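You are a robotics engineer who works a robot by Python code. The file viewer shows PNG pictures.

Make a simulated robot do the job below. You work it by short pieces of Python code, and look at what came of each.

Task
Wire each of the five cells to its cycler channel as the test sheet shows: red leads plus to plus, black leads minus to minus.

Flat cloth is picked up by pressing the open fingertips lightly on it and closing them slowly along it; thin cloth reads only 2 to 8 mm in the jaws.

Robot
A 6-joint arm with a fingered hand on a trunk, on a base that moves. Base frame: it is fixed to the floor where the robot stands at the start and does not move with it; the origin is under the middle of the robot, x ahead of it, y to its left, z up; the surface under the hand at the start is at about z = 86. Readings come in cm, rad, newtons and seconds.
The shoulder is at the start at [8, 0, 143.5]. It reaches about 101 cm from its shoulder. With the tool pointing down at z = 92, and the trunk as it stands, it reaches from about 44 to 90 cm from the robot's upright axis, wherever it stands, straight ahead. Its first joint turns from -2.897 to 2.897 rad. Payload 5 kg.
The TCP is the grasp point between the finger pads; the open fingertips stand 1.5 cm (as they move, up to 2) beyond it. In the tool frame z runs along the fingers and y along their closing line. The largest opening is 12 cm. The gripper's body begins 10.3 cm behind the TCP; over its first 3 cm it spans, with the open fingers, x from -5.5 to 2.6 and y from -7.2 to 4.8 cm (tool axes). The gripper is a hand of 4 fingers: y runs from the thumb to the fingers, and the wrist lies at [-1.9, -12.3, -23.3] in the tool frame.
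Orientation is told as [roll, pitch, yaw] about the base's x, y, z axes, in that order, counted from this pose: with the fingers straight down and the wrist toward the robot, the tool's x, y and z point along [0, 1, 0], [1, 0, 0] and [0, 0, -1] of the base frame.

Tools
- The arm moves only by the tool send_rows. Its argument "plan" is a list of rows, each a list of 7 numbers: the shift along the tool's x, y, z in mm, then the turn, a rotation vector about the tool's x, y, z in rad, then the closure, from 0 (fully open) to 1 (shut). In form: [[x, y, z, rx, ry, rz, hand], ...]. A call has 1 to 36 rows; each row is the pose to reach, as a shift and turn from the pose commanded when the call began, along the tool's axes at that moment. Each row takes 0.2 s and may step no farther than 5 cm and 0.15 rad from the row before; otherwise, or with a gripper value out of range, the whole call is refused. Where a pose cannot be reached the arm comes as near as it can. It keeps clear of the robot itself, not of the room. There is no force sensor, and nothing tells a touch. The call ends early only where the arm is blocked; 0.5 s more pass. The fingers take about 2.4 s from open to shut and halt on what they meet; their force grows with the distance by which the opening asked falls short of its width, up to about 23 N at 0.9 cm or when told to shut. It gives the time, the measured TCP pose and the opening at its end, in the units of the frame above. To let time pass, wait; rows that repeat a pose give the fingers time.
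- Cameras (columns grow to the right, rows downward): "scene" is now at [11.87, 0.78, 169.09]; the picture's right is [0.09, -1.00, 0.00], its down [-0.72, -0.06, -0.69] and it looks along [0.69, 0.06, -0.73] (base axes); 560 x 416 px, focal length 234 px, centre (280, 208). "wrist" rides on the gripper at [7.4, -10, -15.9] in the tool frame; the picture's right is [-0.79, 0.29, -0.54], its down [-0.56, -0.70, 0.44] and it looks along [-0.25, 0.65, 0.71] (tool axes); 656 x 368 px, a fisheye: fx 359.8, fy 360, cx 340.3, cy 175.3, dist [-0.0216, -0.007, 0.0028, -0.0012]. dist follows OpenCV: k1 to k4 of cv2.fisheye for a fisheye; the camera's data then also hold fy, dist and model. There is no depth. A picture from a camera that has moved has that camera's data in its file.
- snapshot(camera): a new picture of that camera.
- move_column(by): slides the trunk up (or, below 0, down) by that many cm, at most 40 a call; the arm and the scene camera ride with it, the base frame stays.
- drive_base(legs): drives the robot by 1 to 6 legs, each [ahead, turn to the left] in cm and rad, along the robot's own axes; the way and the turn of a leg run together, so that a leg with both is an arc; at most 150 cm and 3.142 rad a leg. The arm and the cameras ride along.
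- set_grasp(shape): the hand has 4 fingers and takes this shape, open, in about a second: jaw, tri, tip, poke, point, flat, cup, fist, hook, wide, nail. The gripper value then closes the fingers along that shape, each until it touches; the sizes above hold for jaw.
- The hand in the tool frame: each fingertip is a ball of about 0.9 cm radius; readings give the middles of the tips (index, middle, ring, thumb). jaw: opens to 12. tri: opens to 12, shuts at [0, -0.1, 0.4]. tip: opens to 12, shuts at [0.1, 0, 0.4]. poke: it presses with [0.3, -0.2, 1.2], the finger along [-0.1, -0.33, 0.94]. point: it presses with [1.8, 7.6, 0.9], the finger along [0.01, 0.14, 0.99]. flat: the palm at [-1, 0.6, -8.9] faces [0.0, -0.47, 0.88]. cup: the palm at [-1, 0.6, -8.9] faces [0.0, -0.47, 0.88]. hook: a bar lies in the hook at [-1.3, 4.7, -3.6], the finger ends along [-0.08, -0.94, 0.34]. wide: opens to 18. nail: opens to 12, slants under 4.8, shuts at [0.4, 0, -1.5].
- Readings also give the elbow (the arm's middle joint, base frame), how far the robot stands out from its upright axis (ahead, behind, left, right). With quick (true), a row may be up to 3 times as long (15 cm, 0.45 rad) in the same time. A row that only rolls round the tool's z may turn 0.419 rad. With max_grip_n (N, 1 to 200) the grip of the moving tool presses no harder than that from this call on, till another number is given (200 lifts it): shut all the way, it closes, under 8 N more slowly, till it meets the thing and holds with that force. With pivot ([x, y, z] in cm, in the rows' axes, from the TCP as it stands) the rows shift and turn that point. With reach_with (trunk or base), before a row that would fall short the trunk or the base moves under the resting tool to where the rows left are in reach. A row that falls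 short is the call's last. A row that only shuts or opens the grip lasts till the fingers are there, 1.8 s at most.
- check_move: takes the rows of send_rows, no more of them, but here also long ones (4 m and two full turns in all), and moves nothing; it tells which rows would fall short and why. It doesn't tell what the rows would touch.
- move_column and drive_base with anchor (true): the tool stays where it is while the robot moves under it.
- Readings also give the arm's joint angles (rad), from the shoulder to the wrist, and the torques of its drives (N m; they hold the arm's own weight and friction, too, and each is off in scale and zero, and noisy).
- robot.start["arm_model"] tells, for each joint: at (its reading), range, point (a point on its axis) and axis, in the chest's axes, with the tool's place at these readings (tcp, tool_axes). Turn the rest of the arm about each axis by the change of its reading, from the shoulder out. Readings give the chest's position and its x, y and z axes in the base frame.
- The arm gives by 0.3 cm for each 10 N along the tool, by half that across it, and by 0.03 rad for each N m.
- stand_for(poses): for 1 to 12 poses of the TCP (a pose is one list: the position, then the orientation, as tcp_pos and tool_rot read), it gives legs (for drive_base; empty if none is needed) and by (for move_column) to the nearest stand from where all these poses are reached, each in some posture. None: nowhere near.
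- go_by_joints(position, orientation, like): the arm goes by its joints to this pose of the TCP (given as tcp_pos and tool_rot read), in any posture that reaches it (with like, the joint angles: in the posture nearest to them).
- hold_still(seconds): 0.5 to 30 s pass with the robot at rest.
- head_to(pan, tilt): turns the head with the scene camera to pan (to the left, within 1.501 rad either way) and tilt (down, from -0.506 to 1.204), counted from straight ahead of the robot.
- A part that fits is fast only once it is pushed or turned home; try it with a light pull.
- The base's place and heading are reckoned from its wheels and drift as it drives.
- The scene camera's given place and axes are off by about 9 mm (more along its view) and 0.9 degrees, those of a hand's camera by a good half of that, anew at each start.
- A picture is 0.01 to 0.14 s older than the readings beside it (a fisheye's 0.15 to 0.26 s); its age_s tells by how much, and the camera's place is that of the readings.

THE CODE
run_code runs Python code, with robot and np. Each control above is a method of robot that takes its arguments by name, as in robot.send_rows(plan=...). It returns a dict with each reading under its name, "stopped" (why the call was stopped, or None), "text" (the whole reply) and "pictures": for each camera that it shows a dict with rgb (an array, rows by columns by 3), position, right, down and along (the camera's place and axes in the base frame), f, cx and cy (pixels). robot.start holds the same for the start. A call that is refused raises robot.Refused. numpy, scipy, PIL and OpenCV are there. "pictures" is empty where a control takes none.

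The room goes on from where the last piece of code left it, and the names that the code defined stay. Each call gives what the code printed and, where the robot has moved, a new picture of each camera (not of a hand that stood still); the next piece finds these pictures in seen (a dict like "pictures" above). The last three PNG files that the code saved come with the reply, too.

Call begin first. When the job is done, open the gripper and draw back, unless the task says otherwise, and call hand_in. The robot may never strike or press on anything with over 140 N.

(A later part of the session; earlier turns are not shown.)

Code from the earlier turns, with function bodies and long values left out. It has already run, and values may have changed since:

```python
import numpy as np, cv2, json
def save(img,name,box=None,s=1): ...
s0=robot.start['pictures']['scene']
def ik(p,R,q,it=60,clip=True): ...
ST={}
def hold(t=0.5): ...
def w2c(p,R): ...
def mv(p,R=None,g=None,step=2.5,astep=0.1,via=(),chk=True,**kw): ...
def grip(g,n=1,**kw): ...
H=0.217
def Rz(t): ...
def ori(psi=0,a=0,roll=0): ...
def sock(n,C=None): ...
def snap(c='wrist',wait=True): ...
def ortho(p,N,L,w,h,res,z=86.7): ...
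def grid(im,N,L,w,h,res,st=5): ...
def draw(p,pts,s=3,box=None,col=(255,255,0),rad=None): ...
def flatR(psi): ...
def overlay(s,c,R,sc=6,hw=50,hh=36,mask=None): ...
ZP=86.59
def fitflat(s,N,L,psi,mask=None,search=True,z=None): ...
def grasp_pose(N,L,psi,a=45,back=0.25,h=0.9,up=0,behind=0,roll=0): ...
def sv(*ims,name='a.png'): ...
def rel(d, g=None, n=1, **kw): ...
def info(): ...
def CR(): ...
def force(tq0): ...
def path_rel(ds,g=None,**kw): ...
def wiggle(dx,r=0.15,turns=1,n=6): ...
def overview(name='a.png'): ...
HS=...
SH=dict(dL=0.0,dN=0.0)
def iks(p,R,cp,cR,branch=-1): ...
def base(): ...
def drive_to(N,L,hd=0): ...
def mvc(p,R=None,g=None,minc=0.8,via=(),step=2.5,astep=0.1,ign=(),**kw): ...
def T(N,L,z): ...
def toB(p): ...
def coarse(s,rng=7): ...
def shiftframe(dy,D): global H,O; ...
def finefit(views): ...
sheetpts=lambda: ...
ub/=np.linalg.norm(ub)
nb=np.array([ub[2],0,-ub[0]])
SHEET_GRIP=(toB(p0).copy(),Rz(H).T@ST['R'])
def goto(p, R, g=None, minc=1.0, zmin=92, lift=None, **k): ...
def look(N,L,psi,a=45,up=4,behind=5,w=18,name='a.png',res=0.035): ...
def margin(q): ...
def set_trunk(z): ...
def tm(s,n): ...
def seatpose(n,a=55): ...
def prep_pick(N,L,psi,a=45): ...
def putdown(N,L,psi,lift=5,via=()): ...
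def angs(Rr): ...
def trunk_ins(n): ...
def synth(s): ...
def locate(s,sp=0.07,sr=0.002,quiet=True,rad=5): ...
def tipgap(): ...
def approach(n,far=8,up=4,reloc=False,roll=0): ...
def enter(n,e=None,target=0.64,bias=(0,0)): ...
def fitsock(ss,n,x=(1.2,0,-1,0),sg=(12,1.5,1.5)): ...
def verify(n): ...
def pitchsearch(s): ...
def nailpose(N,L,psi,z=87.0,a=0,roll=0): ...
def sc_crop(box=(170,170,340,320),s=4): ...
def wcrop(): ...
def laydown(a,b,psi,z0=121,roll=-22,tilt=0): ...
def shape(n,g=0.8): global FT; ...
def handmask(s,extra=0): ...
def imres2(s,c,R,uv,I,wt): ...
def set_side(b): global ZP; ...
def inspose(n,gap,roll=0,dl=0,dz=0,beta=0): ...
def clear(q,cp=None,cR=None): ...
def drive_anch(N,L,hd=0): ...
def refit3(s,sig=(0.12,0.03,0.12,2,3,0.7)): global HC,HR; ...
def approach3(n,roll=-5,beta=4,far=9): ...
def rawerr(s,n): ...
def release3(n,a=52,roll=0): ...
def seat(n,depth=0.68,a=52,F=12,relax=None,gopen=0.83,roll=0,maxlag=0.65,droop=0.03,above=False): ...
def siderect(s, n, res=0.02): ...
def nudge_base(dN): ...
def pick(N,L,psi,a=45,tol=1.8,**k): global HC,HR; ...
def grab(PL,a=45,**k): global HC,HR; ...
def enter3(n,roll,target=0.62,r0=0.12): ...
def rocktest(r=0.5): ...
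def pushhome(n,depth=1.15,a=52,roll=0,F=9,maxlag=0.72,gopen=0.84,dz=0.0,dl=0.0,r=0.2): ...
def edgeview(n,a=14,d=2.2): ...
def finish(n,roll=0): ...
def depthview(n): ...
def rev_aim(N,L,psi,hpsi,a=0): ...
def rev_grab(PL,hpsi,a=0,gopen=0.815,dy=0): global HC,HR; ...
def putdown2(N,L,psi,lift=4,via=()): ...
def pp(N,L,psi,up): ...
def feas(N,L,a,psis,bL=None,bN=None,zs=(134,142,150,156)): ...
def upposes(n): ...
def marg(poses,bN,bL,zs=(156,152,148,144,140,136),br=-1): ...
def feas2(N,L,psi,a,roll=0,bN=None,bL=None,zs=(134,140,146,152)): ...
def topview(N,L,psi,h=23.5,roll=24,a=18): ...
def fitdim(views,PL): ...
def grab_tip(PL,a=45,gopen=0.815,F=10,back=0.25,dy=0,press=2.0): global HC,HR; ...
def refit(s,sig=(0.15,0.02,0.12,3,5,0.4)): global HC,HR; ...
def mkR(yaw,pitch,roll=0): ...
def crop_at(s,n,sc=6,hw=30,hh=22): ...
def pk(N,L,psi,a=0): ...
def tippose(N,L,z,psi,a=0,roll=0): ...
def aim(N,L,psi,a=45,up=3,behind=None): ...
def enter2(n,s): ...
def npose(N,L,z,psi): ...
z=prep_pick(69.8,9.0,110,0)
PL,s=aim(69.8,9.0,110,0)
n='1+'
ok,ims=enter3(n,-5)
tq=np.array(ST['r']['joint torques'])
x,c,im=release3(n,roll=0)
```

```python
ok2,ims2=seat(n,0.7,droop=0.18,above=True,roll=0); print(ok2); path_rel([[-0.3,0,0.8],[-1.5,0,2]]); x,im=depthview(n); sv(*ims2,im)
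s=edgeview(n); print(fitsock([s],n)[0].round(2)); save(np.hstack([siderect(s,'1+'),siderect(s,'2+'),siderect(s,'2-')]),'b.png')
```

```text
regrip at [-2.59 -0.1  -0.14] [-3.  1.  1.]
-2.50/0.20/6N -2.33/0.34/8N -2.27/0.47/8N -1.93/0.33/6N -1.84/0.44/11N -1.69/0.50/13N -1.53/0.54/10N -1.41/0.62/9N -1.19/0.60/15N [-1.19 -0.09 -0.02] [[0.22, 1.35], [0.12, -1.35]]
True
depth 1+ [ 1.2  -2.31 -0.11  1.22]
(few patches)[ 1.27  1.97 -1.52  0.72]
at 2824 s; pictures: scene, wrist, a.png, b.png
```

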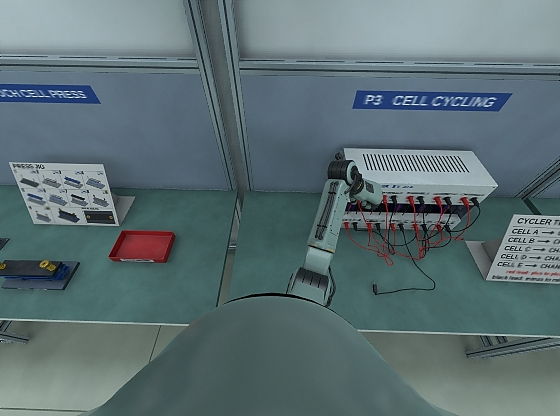

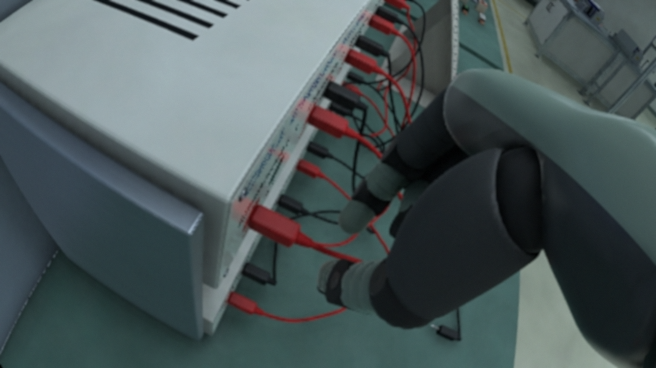

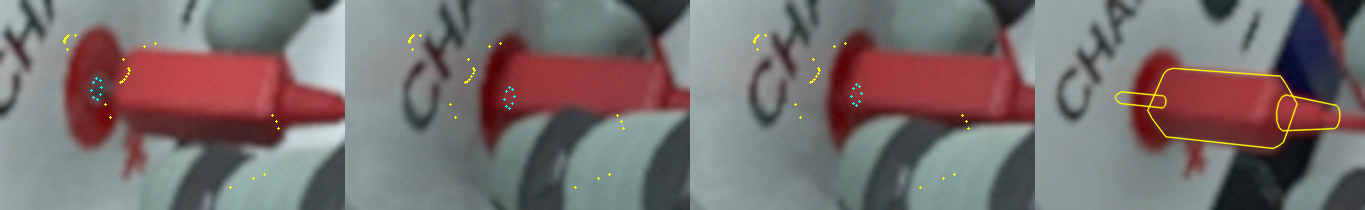

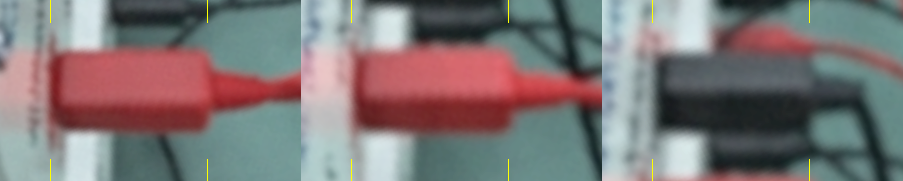

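```python
path_rel([[-3,0,1],[-6,0,2],[-12,0,3]]); goto(T(68,8,108),ori(15,8,-5)); shape('tri'); z=prep_pick(66.8,3.2,-3,2); set_trunk(z); PL,s=aim(66.8,3.2,-3,2); im=overlay(s,T(PL[0],PL[1],ZP),flatR(PL[2]),4,hh=45); sv(im,grid(ortho(s,66.8,3.2,14,14,0.035,86.5),66.8,3.2,14,14,0.035,2))
```

```text
Traceback (most recent call last):
  File "code246", line 1, in <module>
    path_rel([[-3,0,1],[-6,0,2],[-12,0,3]]); goto(T(68,8,108),ori(15,8,-5)); shape('tri'); z=prep_pick(66.8,3.2,-3,2); set_trunk(z); PL,s=aim(66.8,3.2,-3,2); im=overlay(s,T(PL[0],PL[1],ZP),flatR(PL[2]),4,hh=45); sv(im,grid(ortho(s,66.8,3.2,14,14,0.035,86.5),66.8,3.2,14,14,0.035,2))
    ~~~~~~~~^^^^^^^^^^^^^^^^^^^^^^^^^^^^^^^
  File "code32", line 12, in path_rel
    return upd(robot.send_rows(plan=[[*map(float,ST['R'].T@CR()@np.array(d,float)*10),0,0,0,float(ST['g'])] for d in ds],**kw))
               ~~~~~~~~~~~~~~~^^^^^^^^^^^^^^^^^^^^^^^^^^^^^^^^^^^^^^^^^^^^^^^^^^^^^^^^^^^^^^^^^^^^^^^^^^^^^^^^^^^^^^^^^^^^^^^^
Refused: row 3 steps farther than a row can; nothing moved
at 2824 s; pictures: scene, wrist
```

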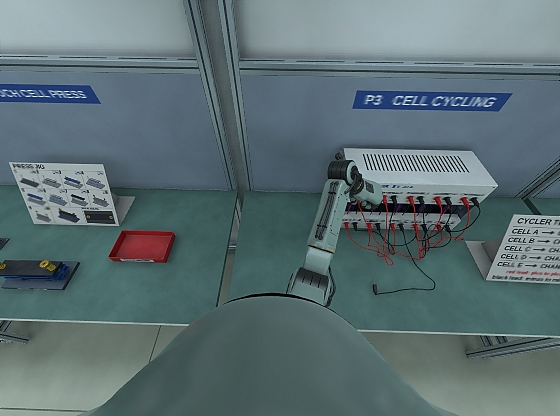

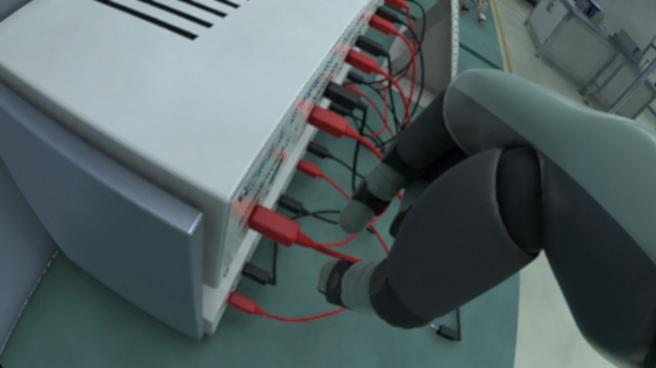

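```python
path_rel([[-3,0,1],[-6,0,2],[-9,0,2.5],[-12,0,3]]); goto(T(68,8,108),ori(15,8,-5)); shape('tri'); z=prep_pick(66.8,3.2,-3,2); set_trunk(z); PL,s=aim(66.8,3.2,-3,2); im=overlay(s,T(PL[0],PL[1],ZP),flatR(PL[2]),4,hh=45); sv(im,grid(ortho(s,66.8,3.2,14,14,0.035,86.5),66.8,3.2,14,14,0.035,2))
```

```text
pick margin 0.33 152.0
[(np.float64(7.4), [66.61, 3.23, -5.57]), (np.float64(7.4), [66.61, 3.23, -5.58])]
at 2835 s; pictures: scene, wrist, a.png
```

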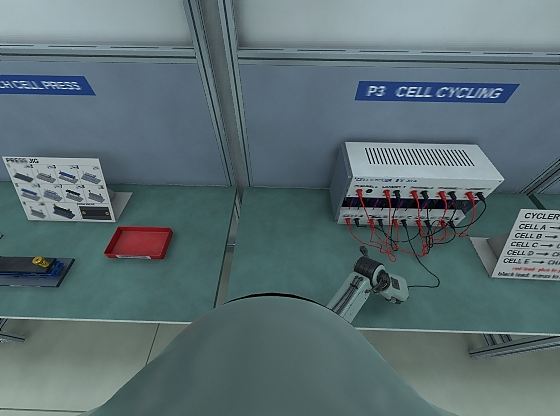

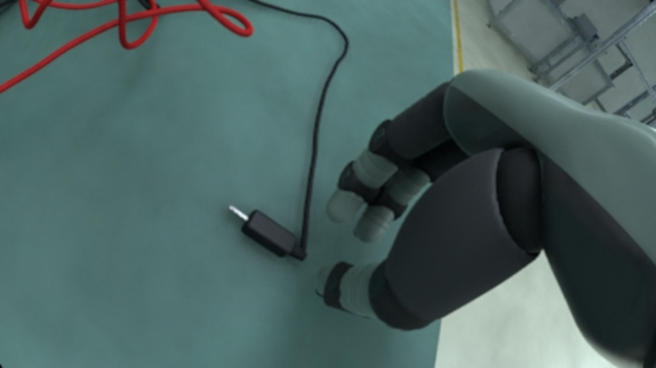

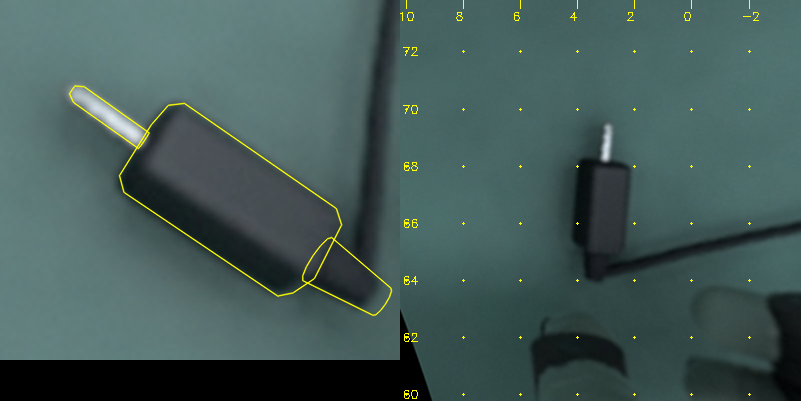

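```python
PL[2]=-4.5; ims=grab(PL,1,back=0.05); sv(*ims); info()
```

```text
down 2 5.7 [87.21 87.16 87.38]
tips [[1.2, 1.43, 0.49], [-1.22, 1.46, 0.46], [-0.12, -1.37, 0.27]]
angs [6.4 1. ] [6.4 0.7] res 6.0 4.6 c [0.02 0.04 1.23] [-0.1   0.04  1.27] tip [ 2.74 -0.28  1.3 ]
tcp [66.32  3.41 90.07] tipz [89.6 89.8] tips [1.2, 1.43, 0.49] [-0.12, -1.37, 0.27] gap 0.89 tq [-0.35, 12.06, -0.34, 14.53, -1.53, 0.4, -0.04] None
at 2844 s; pictures: scene, wrist, a.png
```

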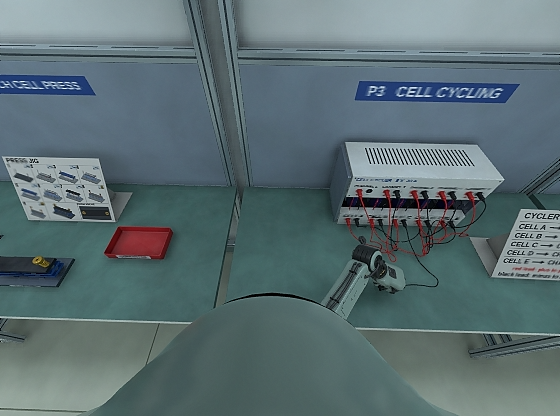

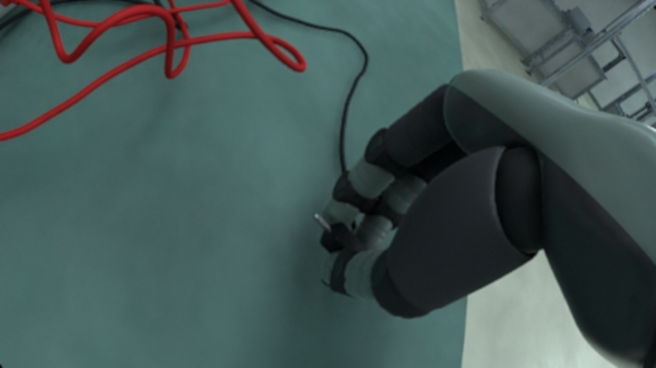

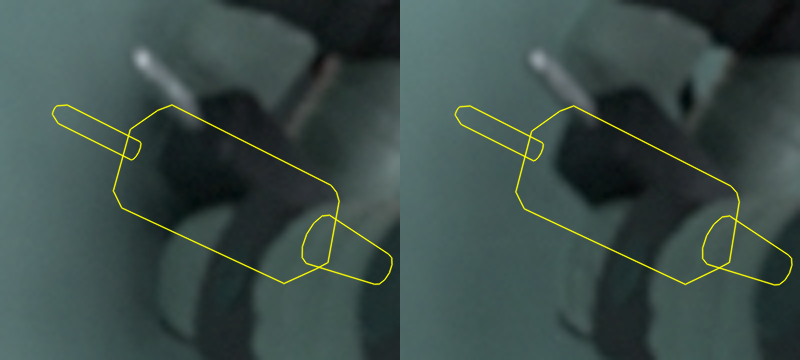

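```python
mvc(*grasp_pose(67,6,80,0,up=2.5),step=1.0,astep=0.08); mv(*grasp_pose(67,7,80,0,up=0.55),step=0.6); hold(0.5); grip(0.8,2); rel([0,0,4],n=4); hold(0.5)
s=look(67,7,85,0,up=4,behind=4,w=14,name='a.png',res=0.025)
```

```text
at 2855 s; pictures: scene, wrist, a.png
```

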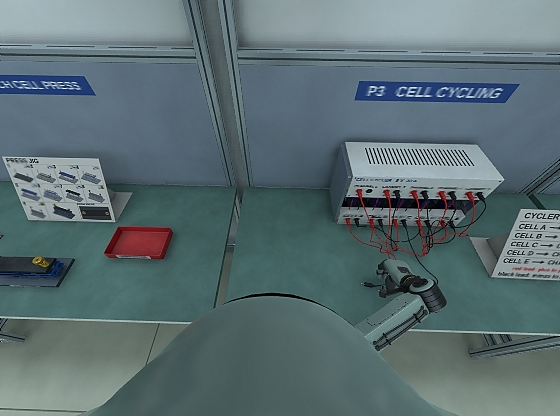

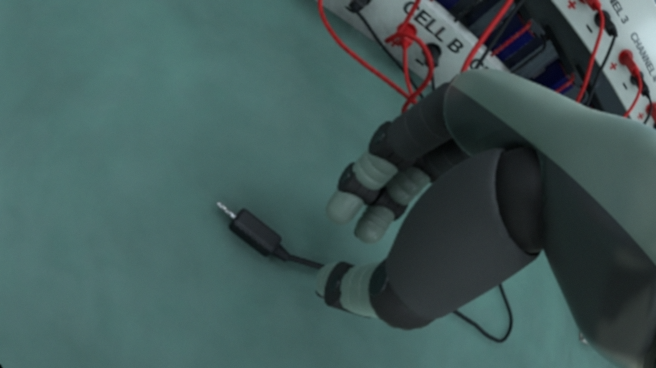

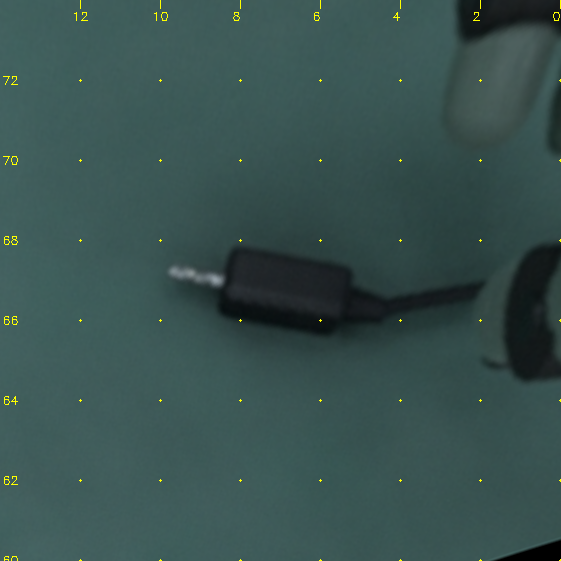

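```python
set_side(False); PL,e=fitflat(s,66.8,6.85,79,search=False); print(PL,e); im=overlay(s,T(PL[0],PL[1],ZP),flatR(PL[2]),4,hh=45)
assert e<9 and abs(PL[0]-66.8)<0.5 and abs(PL[1]-6.85)<0.5
ims=grab(PL,1,back=0.2); sv(im,*ims); info()
```

```text
[66.79756395  6.87099382 78.78167811] 5.103724037028082
down 2 2.8 [87.08 87.08 87.26]
tips [[1.12, 1.28, 0.48], [-1.25, 1.28, 0.42], [-0.04, -1.52, 0.3]]
angs [1.7 1.4] [1.4 0.7] res 5.9 4.9 c [ 0.09 -0.04  0.99] [ 0.1  -0.05  1.01] tip [ 2.95 -0.12  1.05]
tcp [66.96  6.78 89.96] tipz [89.5  89.66] tips [1.12, 1.28, 0.48] [-0.04, -1.52, 0.3] gap 1.02 tq [-0.88, 12.65, -0.33, 14.35, 1.49, 0.48, -0.11] None
at 2862 s; pictures: scene, wrist, a.png
```

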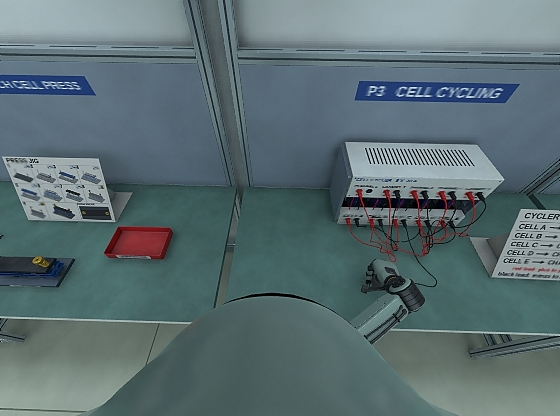

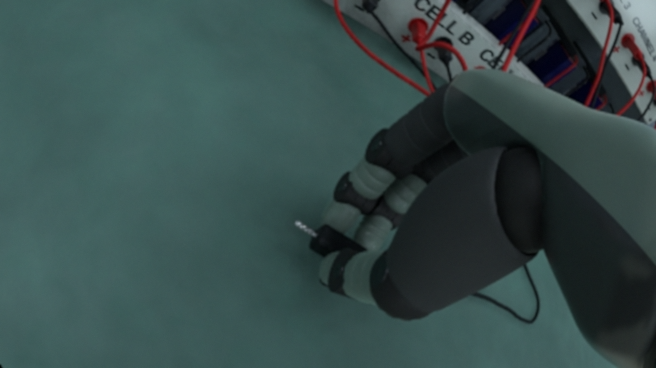

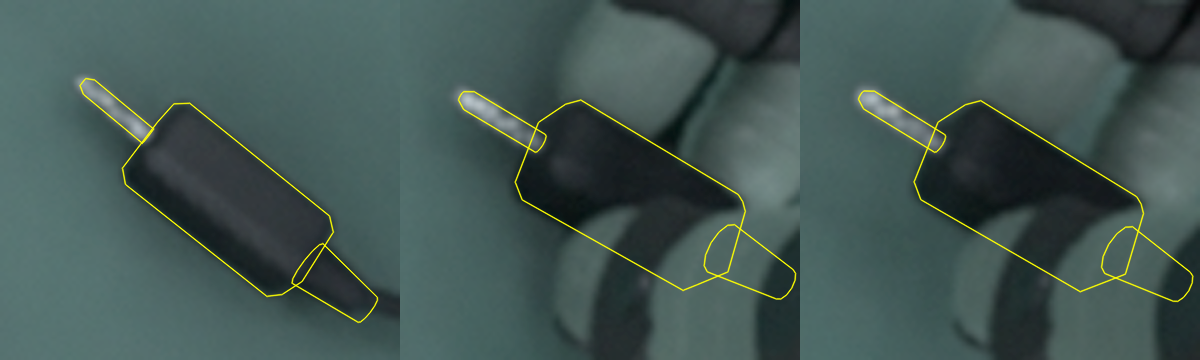

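```python
n='1-'; mvc(T(69,6,99),ori(75,3,-3),step=1.0); goto(T(74,6,109),ori(45,8,-6),step=1.0); goto(T(80,7.5,112),ori(8,8,-2),step=1.0); print(tipgap())
s,im=approach3(n,roll=2); sv(im); info()
for bt in (2,4,7):
    q=ik(*w2c(*inspose(n,-0.7,2,beta=bt)),ST['q'])[0]; print(bt,clear(q),round(margin(q),2))
```

```text
2.8
margin 0.32 156.0
refit [ 1.3 -2.7] c [ 0.08 -0.07  1.07] tip [ 2.94 -0.13  0.94] res 11.7 [ 1.28  1.28 -1.52]
loc 10 [ 0.2  -0.06 -0.03] [ 1.6 -1.7  1. ] rms 0.14
err [-7.81 -0.09  0.02] [0.1 4.5]
tcp [ 85.45   7.51 110.18] tipz [109.67 109.95] tips [1.12, 1.28, 0.48] [-0.04, -1.52, 0.3] gap 0.98 tq [-1.4, 19.62, -0.37, 14.65, -1.5, 0.57, -0.06] None
2 {'cycler': (0.4, 2), 'sheet': (47.4, 2), 'wall': (14.5, 21), 'table': (25.1, 1)} 0.43
4 {'cycler': (0.5, 2), 'sheet': (47.4, 2), 'wall': (15.1, 21), 'table': (25.0, 1)} 0.44
7 {'cycler': (0.7, 2), 'sheet': (47.3, 2), 'wall': (16.0, 21), 'table': (24.9, 1)} 0.46
at 2874 s; pictures: scene, wrist, a.png
```

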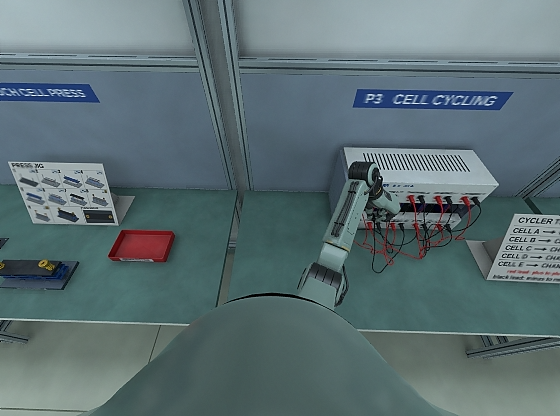

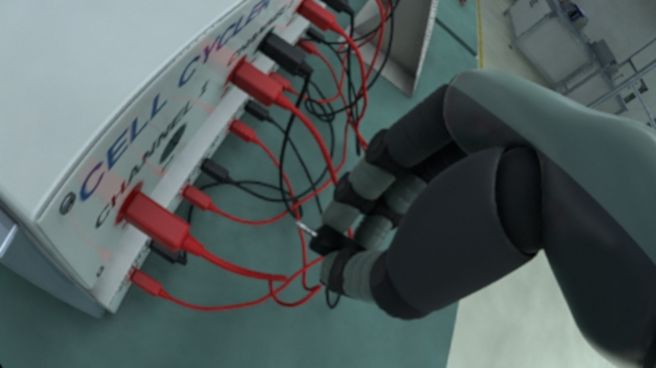

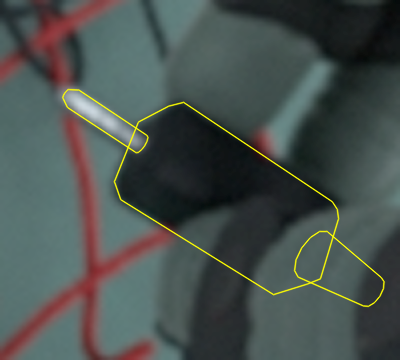

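```python
ok,ims=enter3(n,2); print(ok,ST['depth'],ST['lag']); d=rocktest(); sv(*ims)
```

```text
refit [ 1.2 -2.2] c [ 0.11 -0.08  1.04] tip [ 2.97 -0.14  0.93] res 12.3 [ 1.28  1.28 -1.52]
beta 7.0 mid 5 [-6.25  0.14 -0.06] bias [ 0.12  0.02 -0.01]
end clearance (0.9, 2) (47.5, 2)
pre [-0.64  0.05  0.07]
cmd 0.05 [-0.08  0.08  0.08] [-0.  1. -0.] [[1.12, 1.28], [-1.25, 1.28], [-0.04, -1.52]]
cmd 0.35 [0.25 0.1  0.06] [ 1.  2. -1.] [[1.23, 1.31], [-1.08, 1.45], [-0.04, -1.52]]
cmd 0.60 [0.3  0.05 0.07] [ 2.  3. -0.] [[1.09, 1.41], [-1.17, 1.38], [-0.04, -1.52]]
cmd 0.85 [0.66 0.04 0.1 ] [ 4.  2. -1.] [[1.09, 1.41], [-1.17, 1.38], [0.06, -1.52]]
True 0.6646241275828343 0.1853758724171657
rock [[-0.0, 0.07, 2.74, -0.15], [-0.21, -0.34, -5.49, 0.13]] diff [ 0.21  0.41  8.23 -0.28]
at 2890 s; pictures: scene, wrist, a.png
```

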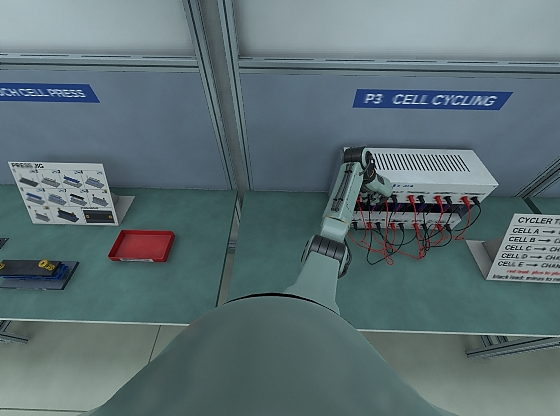

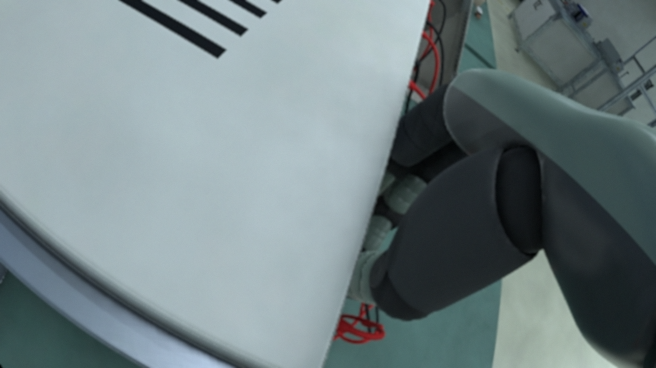

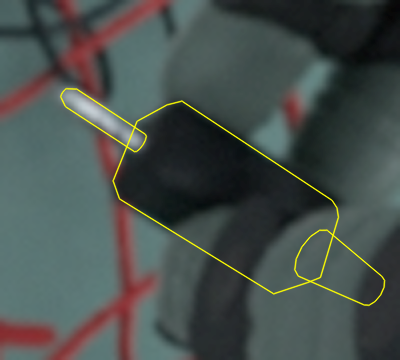

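```python
tq=np.array(ST['r']['joint torques']); wiggle(0.22,r=0.12); wiggle(0.18,r=0.12); print(force(tq).round(0)); ST['lag']=0.28
x,c,im=release3(n,roll=12); sv(im)
```

```text
[ 5.  0. -1.]
in socket [ 0.62 10.55 -4.98 -0.43]
at 2903 s; pictures: scene, wrist, a.png
```

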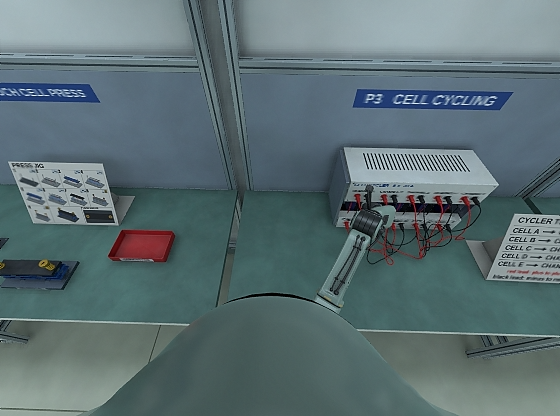

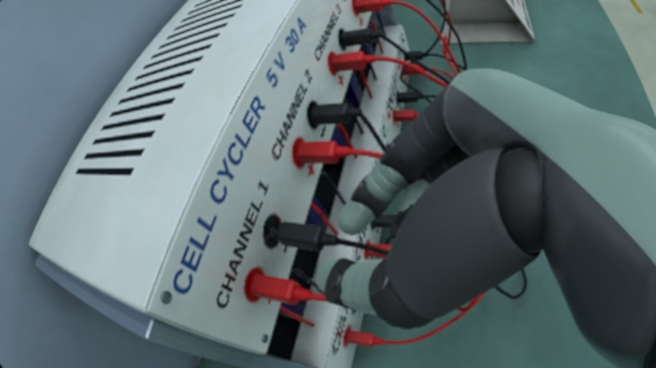

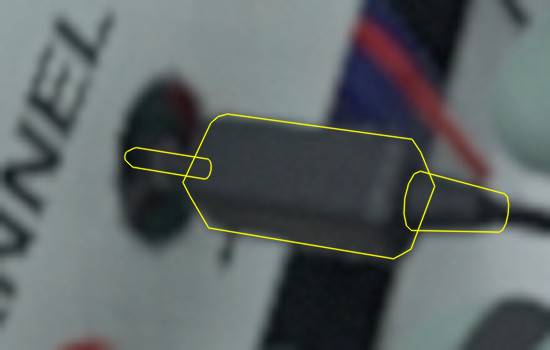

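```python
ok2,ims2=seat(n,0.7,droop=0.18,above=True,roll=12); print(ok2); path_rel([[-0.3,0,0.8],[-1.5,0,2]]); x,im=depthview(n); sv(*ims2,im)
s=edgeview(n); print(fitsock([s],n)[0].round(2)); save(np.hstack([siderect(s,'1-'),siderect(s,'1+'),siderect(s,'2+'),siderect(s,'2-')]),'b.png')
```

```text
regrip at [-2.6  -0.05 -0.16] [ 2. -1. -1.]
-2.48/0.18/3N -2.26/0.26/6N -2.21/0.41/9N -1.96/0.36/7N -1.72/0.33/7N -1.64/0.45/6N -1.57/0.57/6N [-1.57 -0.05 -0.01] [[0.21, 1.3], [0.01, -1.44]]
True
depth 1- [ 1.    1.93  4.23 -2.8 ]
(few patches)[ 1.32 11.65  1.58  0.08]
at 2931 s; pictures: scene, wrist, a.png, b.png
```

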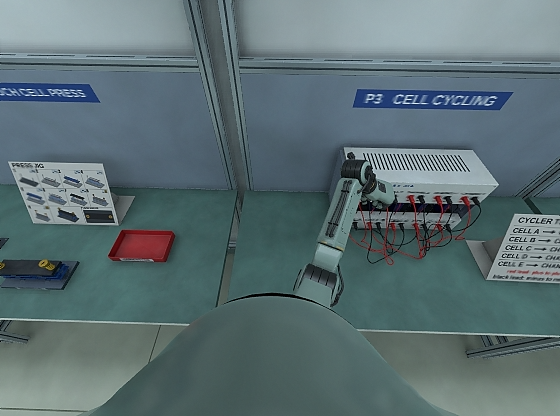

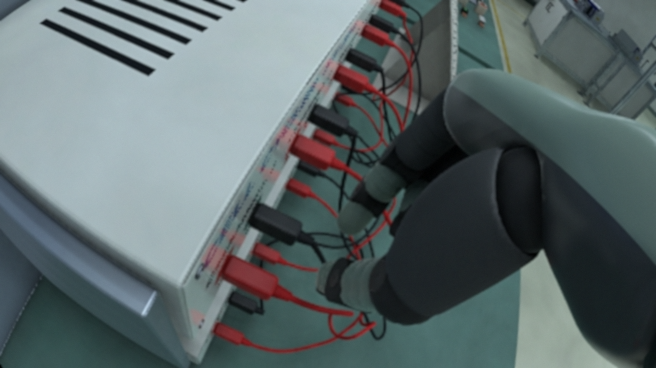

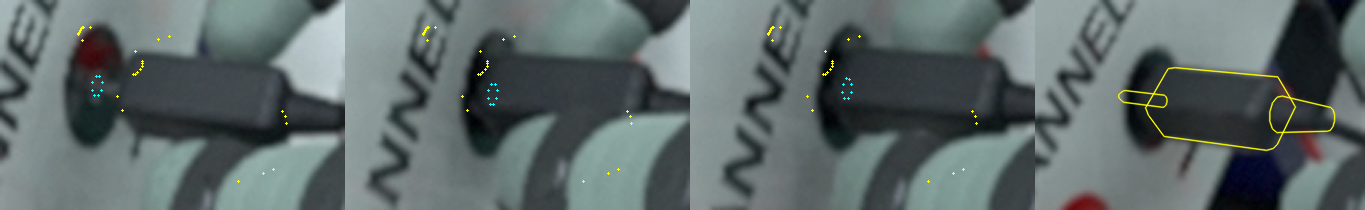

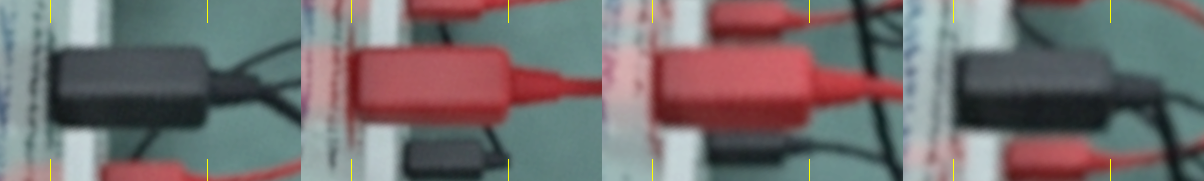

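```python
path_rel([[-3,0,1],[-6,0,2],[-9,0,2.5],[-12,0,3]]); goto(T(68,22,114),ori(50,12,-5))
print(SH, SHEET_GRIP, ub, nb); print(HS)
S=overview('a.png')
```

```text
{'dL': -11.3, 'dN': -0.7} (array([ 81.39674513, -34.15910134, 101.39      ]), array([[-0.49338491,  0.86978736,  0.00642489],
       [-0.00483724,  0.00464266, -0.99997752],
       [-0.86979764, -0.4934049 ,  0.00191675]])) [0.48789574 0.         0.87290191] [ 0.87290191  0.         -0.48789574]
[[  0.2   1.6   0.5   0.9]
 [  0.4   2.6  -1.5   1.1]
 [  0.7   3.7  -3.7   1.2]
 [  1.1   3.6  -7.    1.3]
 [  1.5   3.2 -10.5   1.5]
 [ -1.2   3.   -4.4   1.2]
 [ -3.6   2.8  -5.2   1.2]
 [ -3.5   0.   -5.7   1.2]
 [ -3.7   3.   -8.    1.3]
 [ -3.7   3.  -10.5   1.5]
 [  0.   -1.6   0.3   1. ]
 [  0.   -2.7  -2.    1.3]
 [  0.   -4.   -4.5   1.5]
 [  0.   -4.5  -8.    2.2]
 [  0.   -4.5 -11.    2.6]
 [ -1.5   0.  -12.    4. ]
 [ -1.8  -3.5 -14.    4. ]
 [ -1.9  -7.  -16.3   3.3]
 [ -1.9  -9.5 -19.6   3.6]
 [ -1.9 -12.3 -23.3   5.5]
 [  7.5 -10.  -15.    2. ]
 [  8.1 -11.6 -16.8   2. ]
 [  4.   -9.5 -16.5   1. ]]
at 2936 s; pictures: scene, wrist, a.png
```

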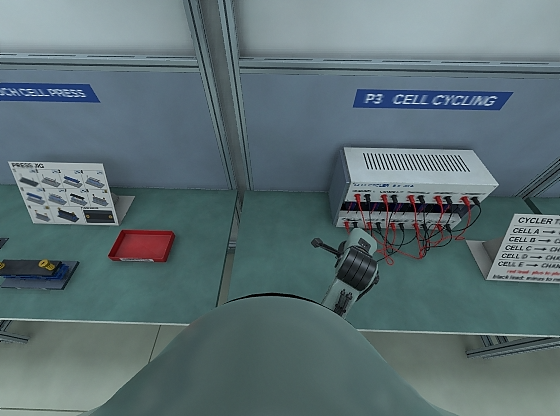

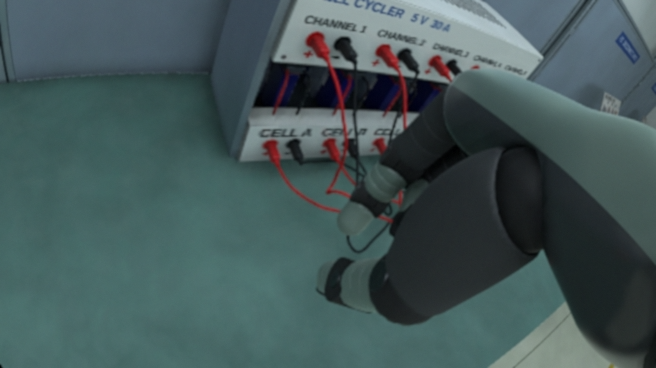

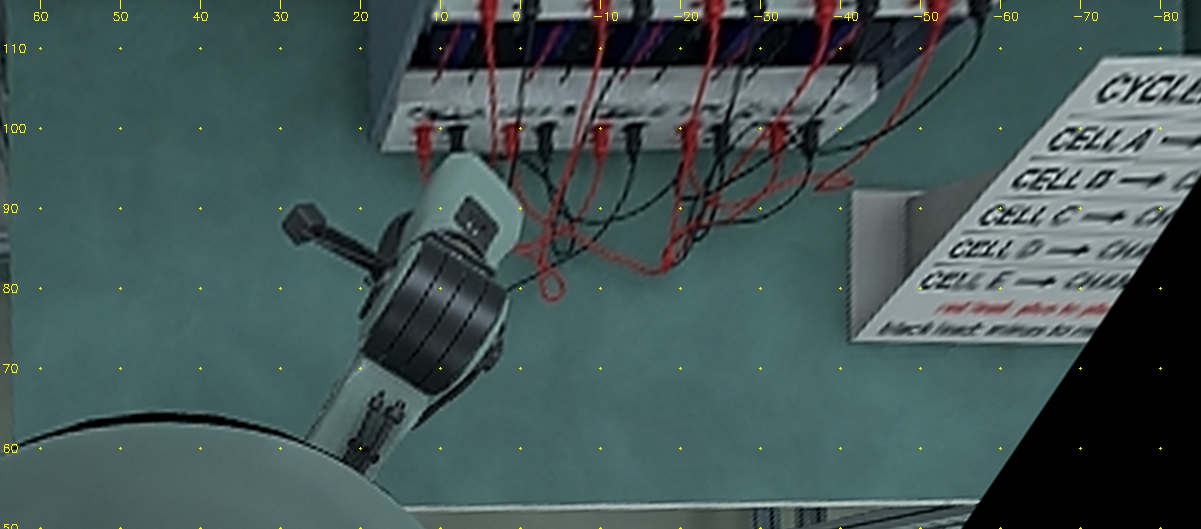

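```python
def topgrip(L,inset,dN=None):
    dN=SH['dN'] if dN is None else dN
    R=Rz(H)@np.array([[0,1,0],nb,-ub]).T
    return T(*(np.array([73.5+dN,L,86])+ub*((112.3-86)/ub[2]-inset)+nb*0.1)),R
print(np.linalg.det(topgrip(-62,1)[1]), toB(topgrip(-62,1.5)[0]))
def marg2(poses,bN,bL,zs=(156,152,148,144)):
    best=(-9,None)
    for z in zs:
        cp=T(bN,bL,z); m=0.6; cc=99
        for p,R in poses:
            q=iks(p,R,cp,Rz(H),-1)
            if q is None: m=-9; break
            m=min(m,margin(q)); cc=min(cc,clear(q,cp=cp,cR=Rz(H))['cycler'][0])
        if m>best[0]: best=(round(float(m),2),z,cc,q.round(2).tolist())
    return best
P=[topgrip(-60,-6),topgrip(-60,1.6),topgrip(-50.5,1.6),topgrip(-50.5,-6)]
for bN,bL in ((14,-45),(20,-45),(20,-55),(20,-32),(14,-55)): print(bN,bL,marg2(P,bN,bL))
```

```text
0.9999999999999999 [ 86.85544658 -62.         110.94185756]
14 -45 (0.24, 156, 8.3, [0.11, 0.99, 0.0, 0.91, 0.01, -1.76, -0.1])
20 -45 (0.05, 156, 8.3, [0.12, 0.81, 0.0, 1.28, 0.02, -1.95, -0.11])
20 -55 (0.05, 156, 8.4, [-0.04, 0.8, 0.0, 1.29, -0.01, -1.95, 0.04])
20 -32 (0.13, 156, 8.3, [0.31, 0.88, 0.0, 1.12, 0.04, -1.87, -0.3])
14 -55 (0.23, 156, 8.4, [-0.04, 0.97, 0.0, 0.93, -0.01, -1.77, 0.04])
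at 2936 s; pictures: none, as the robot has not moved
```

```python
b=base(); goto(T(b[0]+46,b[1],112),ori(90,15,-5)); drive_to(14,-45,0)
V=[]
for i,(N,L,z,psi,a) in enumerate([(68,-22,108,50,50),(71,-20,105,28,55)]):
    goto(T(N,L,z),ori(psi,a)); V.append(snap())
    if i==0: bst=coarse(V[0],4); print('coarse',np.round(bst[0]),np.round(bst[1],2),bst[2].round(1)); shiftframe(*bst[1:])
finefit(V); save(draw(V[1],[sock(k+sg) for k in 'ABCDE12345' for sg in '+-']+sheetpts(),2),'a.png')
```

```text
drive [[0.0, -1.7], [86.3, 0.0], [0.0, 1.66]] None [ 14.55 -45.65   0.  ]
coarse 1184.0 -0.01 [-2.6  0.2  0. ]
[19, 12] [ 0.624 -0.47   0.026  0.003] 0.2
[19, 14] [0.027 0.006 0.004 0.   ] 0.17
[19, 14] [0.001 0.001 0.005 0.   ] 0.16
base [ 1.676e+01 -4.629e+01  1.000e-02]
at 2959 s; pictures: scene, wrist, a.png
```

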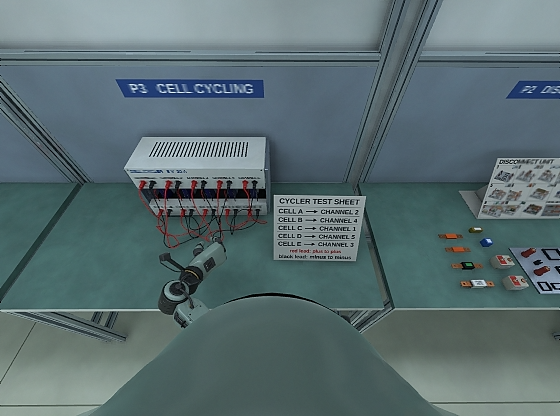

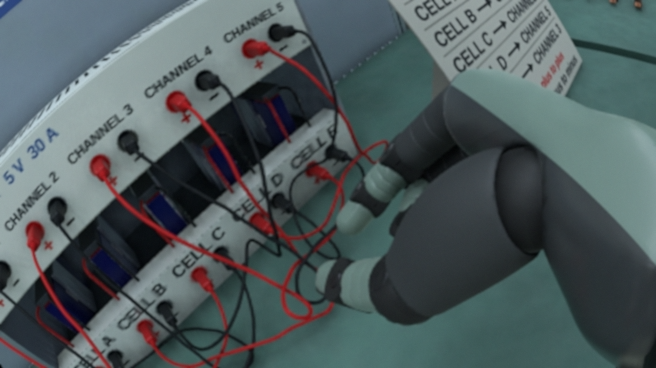

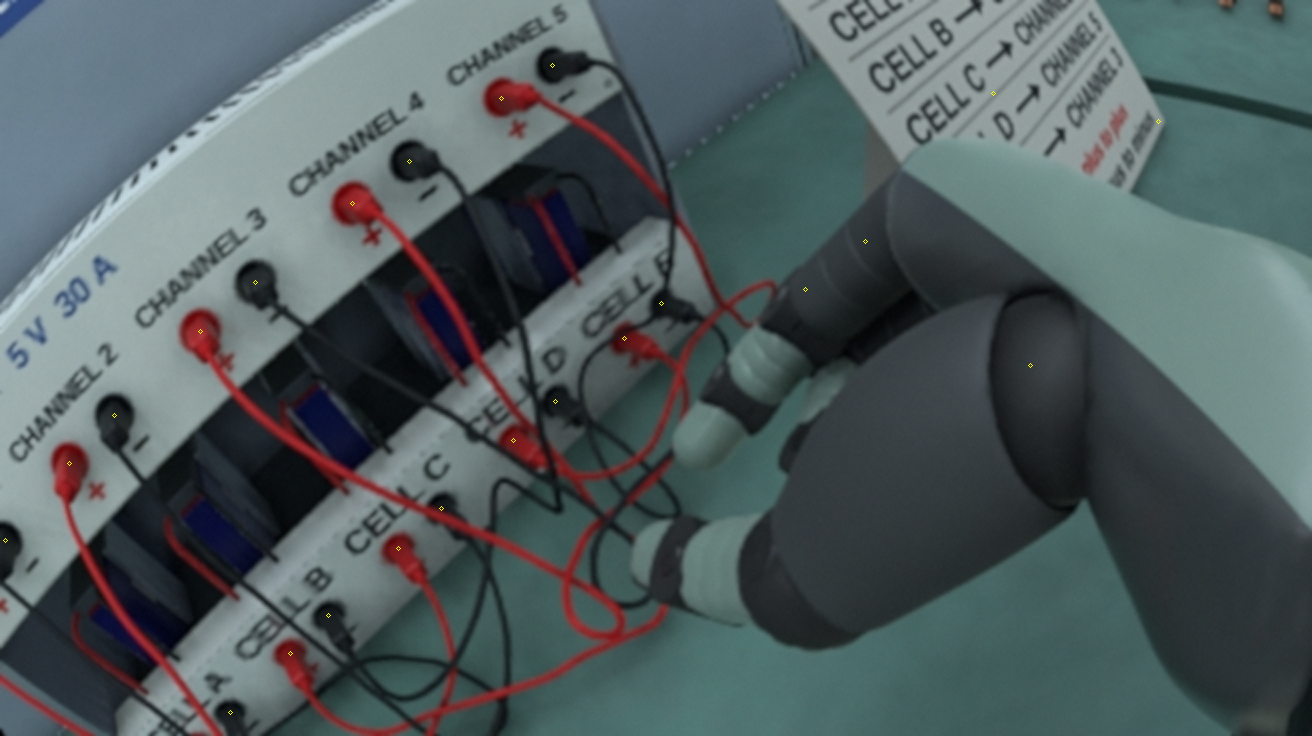

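```python
set_trunk(156); goto(T(66,-35,116),ori(70,20,0)); shape('jaw',0.55)
goto(T(72,-58,120),ori(90,0,12)); s0=snap()
mvc(*topgrip(-60,-5),step=1.5); s=snap()
edge=[T(88+SH['dN'],L+SH['dL'],112.3)+(T(0.6,0,0)-T(0,0,0))*t for t,L in zip(np.linspace(0,1,10),np.linspace(-32.9,-69.1,10))]
save(np.vstack([draw(s0,sheetpts()+edge,2),draw(s,sheetpts()+edge,2)]),'a.png'); info()
```

```text
Traceback (most recent call last):
  File "code258", line 2, in <module>
    goto(T(72,-58,120),ori(90,0,12)); s0=snap()
    ~~~~^^^^^^^^^^^^^^^^^^^^^^^^^^^^
  File "code63", line 12, in goto
    if q is None: raise RuntimeError('no ik; '+msg)
                  ^^^^^^^^^^^^^^^^^^^^^^^^^^^^^^^^^
RuntimeError: no ik; path bad err 4.54 jump 0.10 q [ 0.34  0.41  0.    2.13  0.16 -2.01 -0.22]
at 2964 s; pictures: scene, wrist
```

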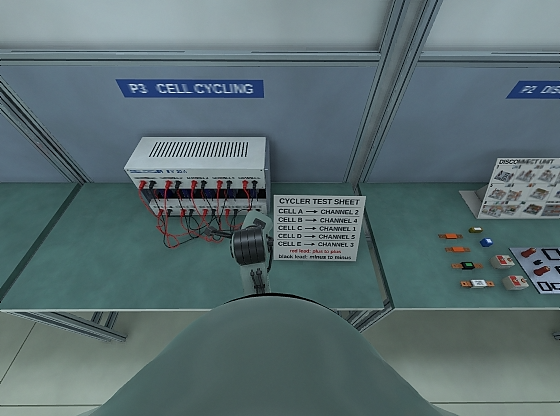

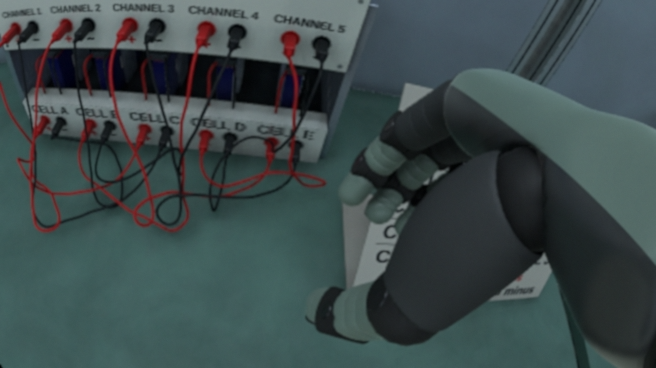

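```python
goto(T(76,-57,119),ori(90,0,-8)); s0=snap()
mvc(*topgrip(-60,-5),via=[(T(86,-60,118),ori(90,0,8))],step=1.5); s=snap()
edge=[T(88+SH['dN'],L+SH['dL'],112.3)+(T(0.6,0,0)-T(0,0,0))*t for t,L in zip(np.linspace(0,1,10),np.linspace(-32.9,-69.1,10))]
save(np.vstack([draw(s0,sheetpts()+edge,2),draw(s,sheetpts()+edge,2)]),'a.png'); info()
```

```text
tcp [ 90.23 -59.87 116.74] tipz [114.59 118.23] tips [0.74, 3.63, 0.43] [-0.01, -3.72, 0.37] gap 5.35 tq [-0.63, 24.24, -0.41, 14.1, 0.14, 0.06, -0.08] None
at 2971 s; pictures: scene, wrist, a.png
```

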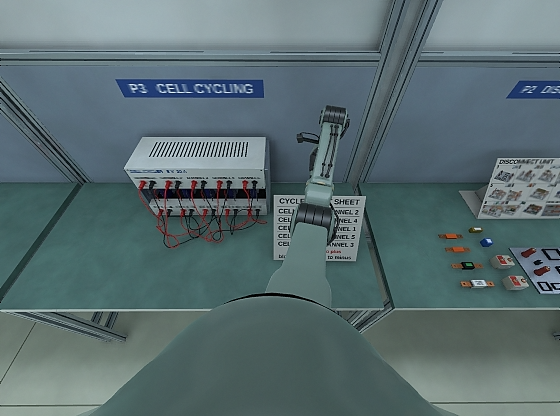

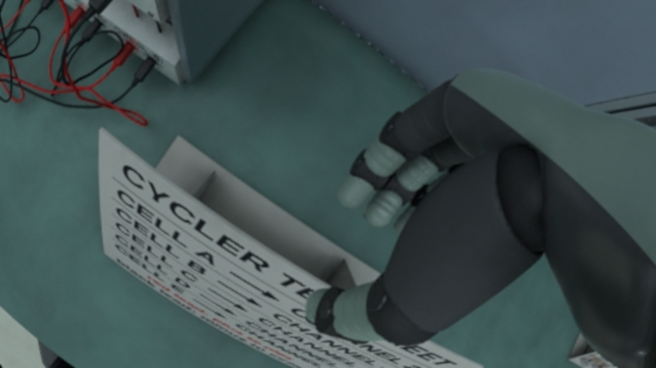

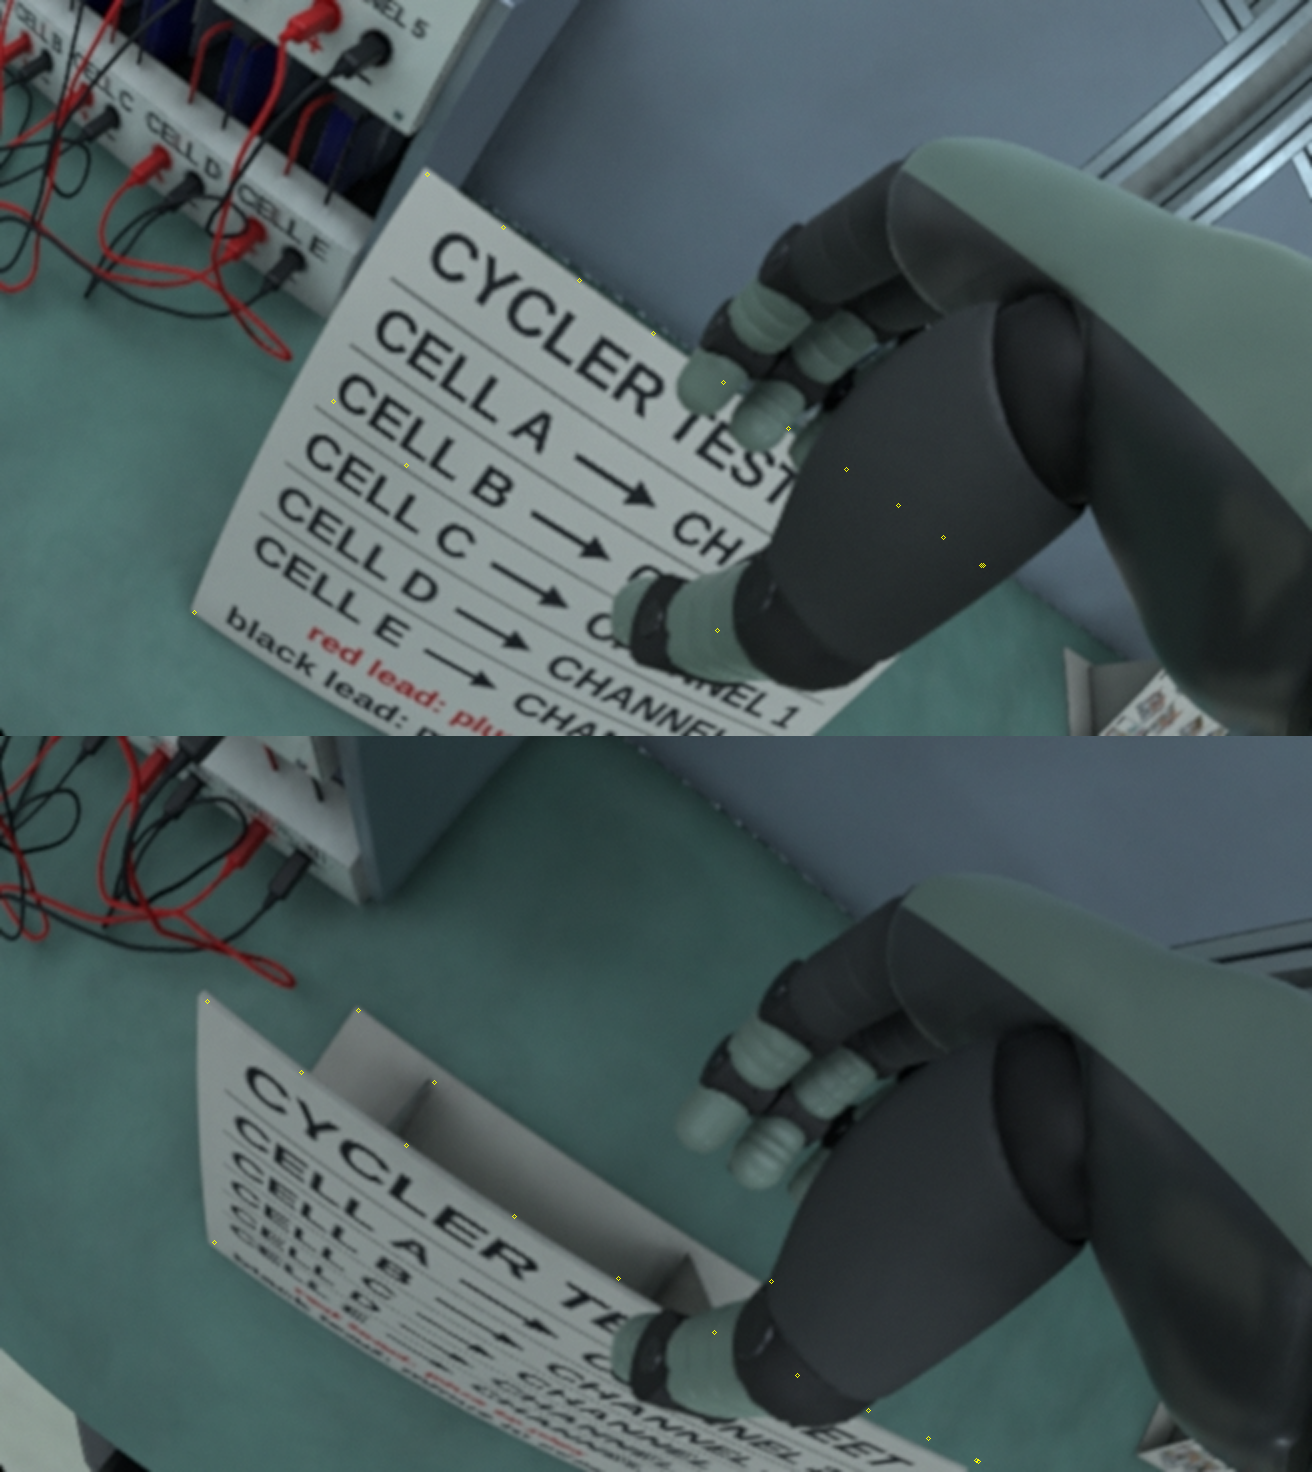

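```python
mv(*topgrip(-60,-1,-0.9),g=0.7,step=1.0); hold(0.5); tq=np.array(ST['r']['joint torques']); mv(*topgrip(-60,1.7,-0.9),step=0.6); hold(0.5); print(force(tq).round(1)); s0=snap()
grip(1.0,3,max_grip_n=10); hold(0.5); s=snap(); print(force(tq).round(1),s['tips'].tolist()); save(np.vstack([draw(s0,sheetpts(),1),draw(s,sheetpts(),1)]),'a.png'); info()
```

```text
[ 0.2  0.9 -0.8]
[0.3 1.  0.4] [[0.81, 0.63, 0.4], [-1.36, 0.71, 0.46], [-3.62, 0.74, 0.05], [0.06, -1.14, 0.29]]
tcp [ 86.51 -59.9  110.73] tipz [110.07 111.04] tips [0.81, 0.63, 0.4] [0.06, -1.14, 0.29] gap 0.02 tq [-1.12, 23.24, -0.67, 13.99, 0.2, 0.19, -0.01] None
at 2978 s; pictures: scene, wrist, a.png
```

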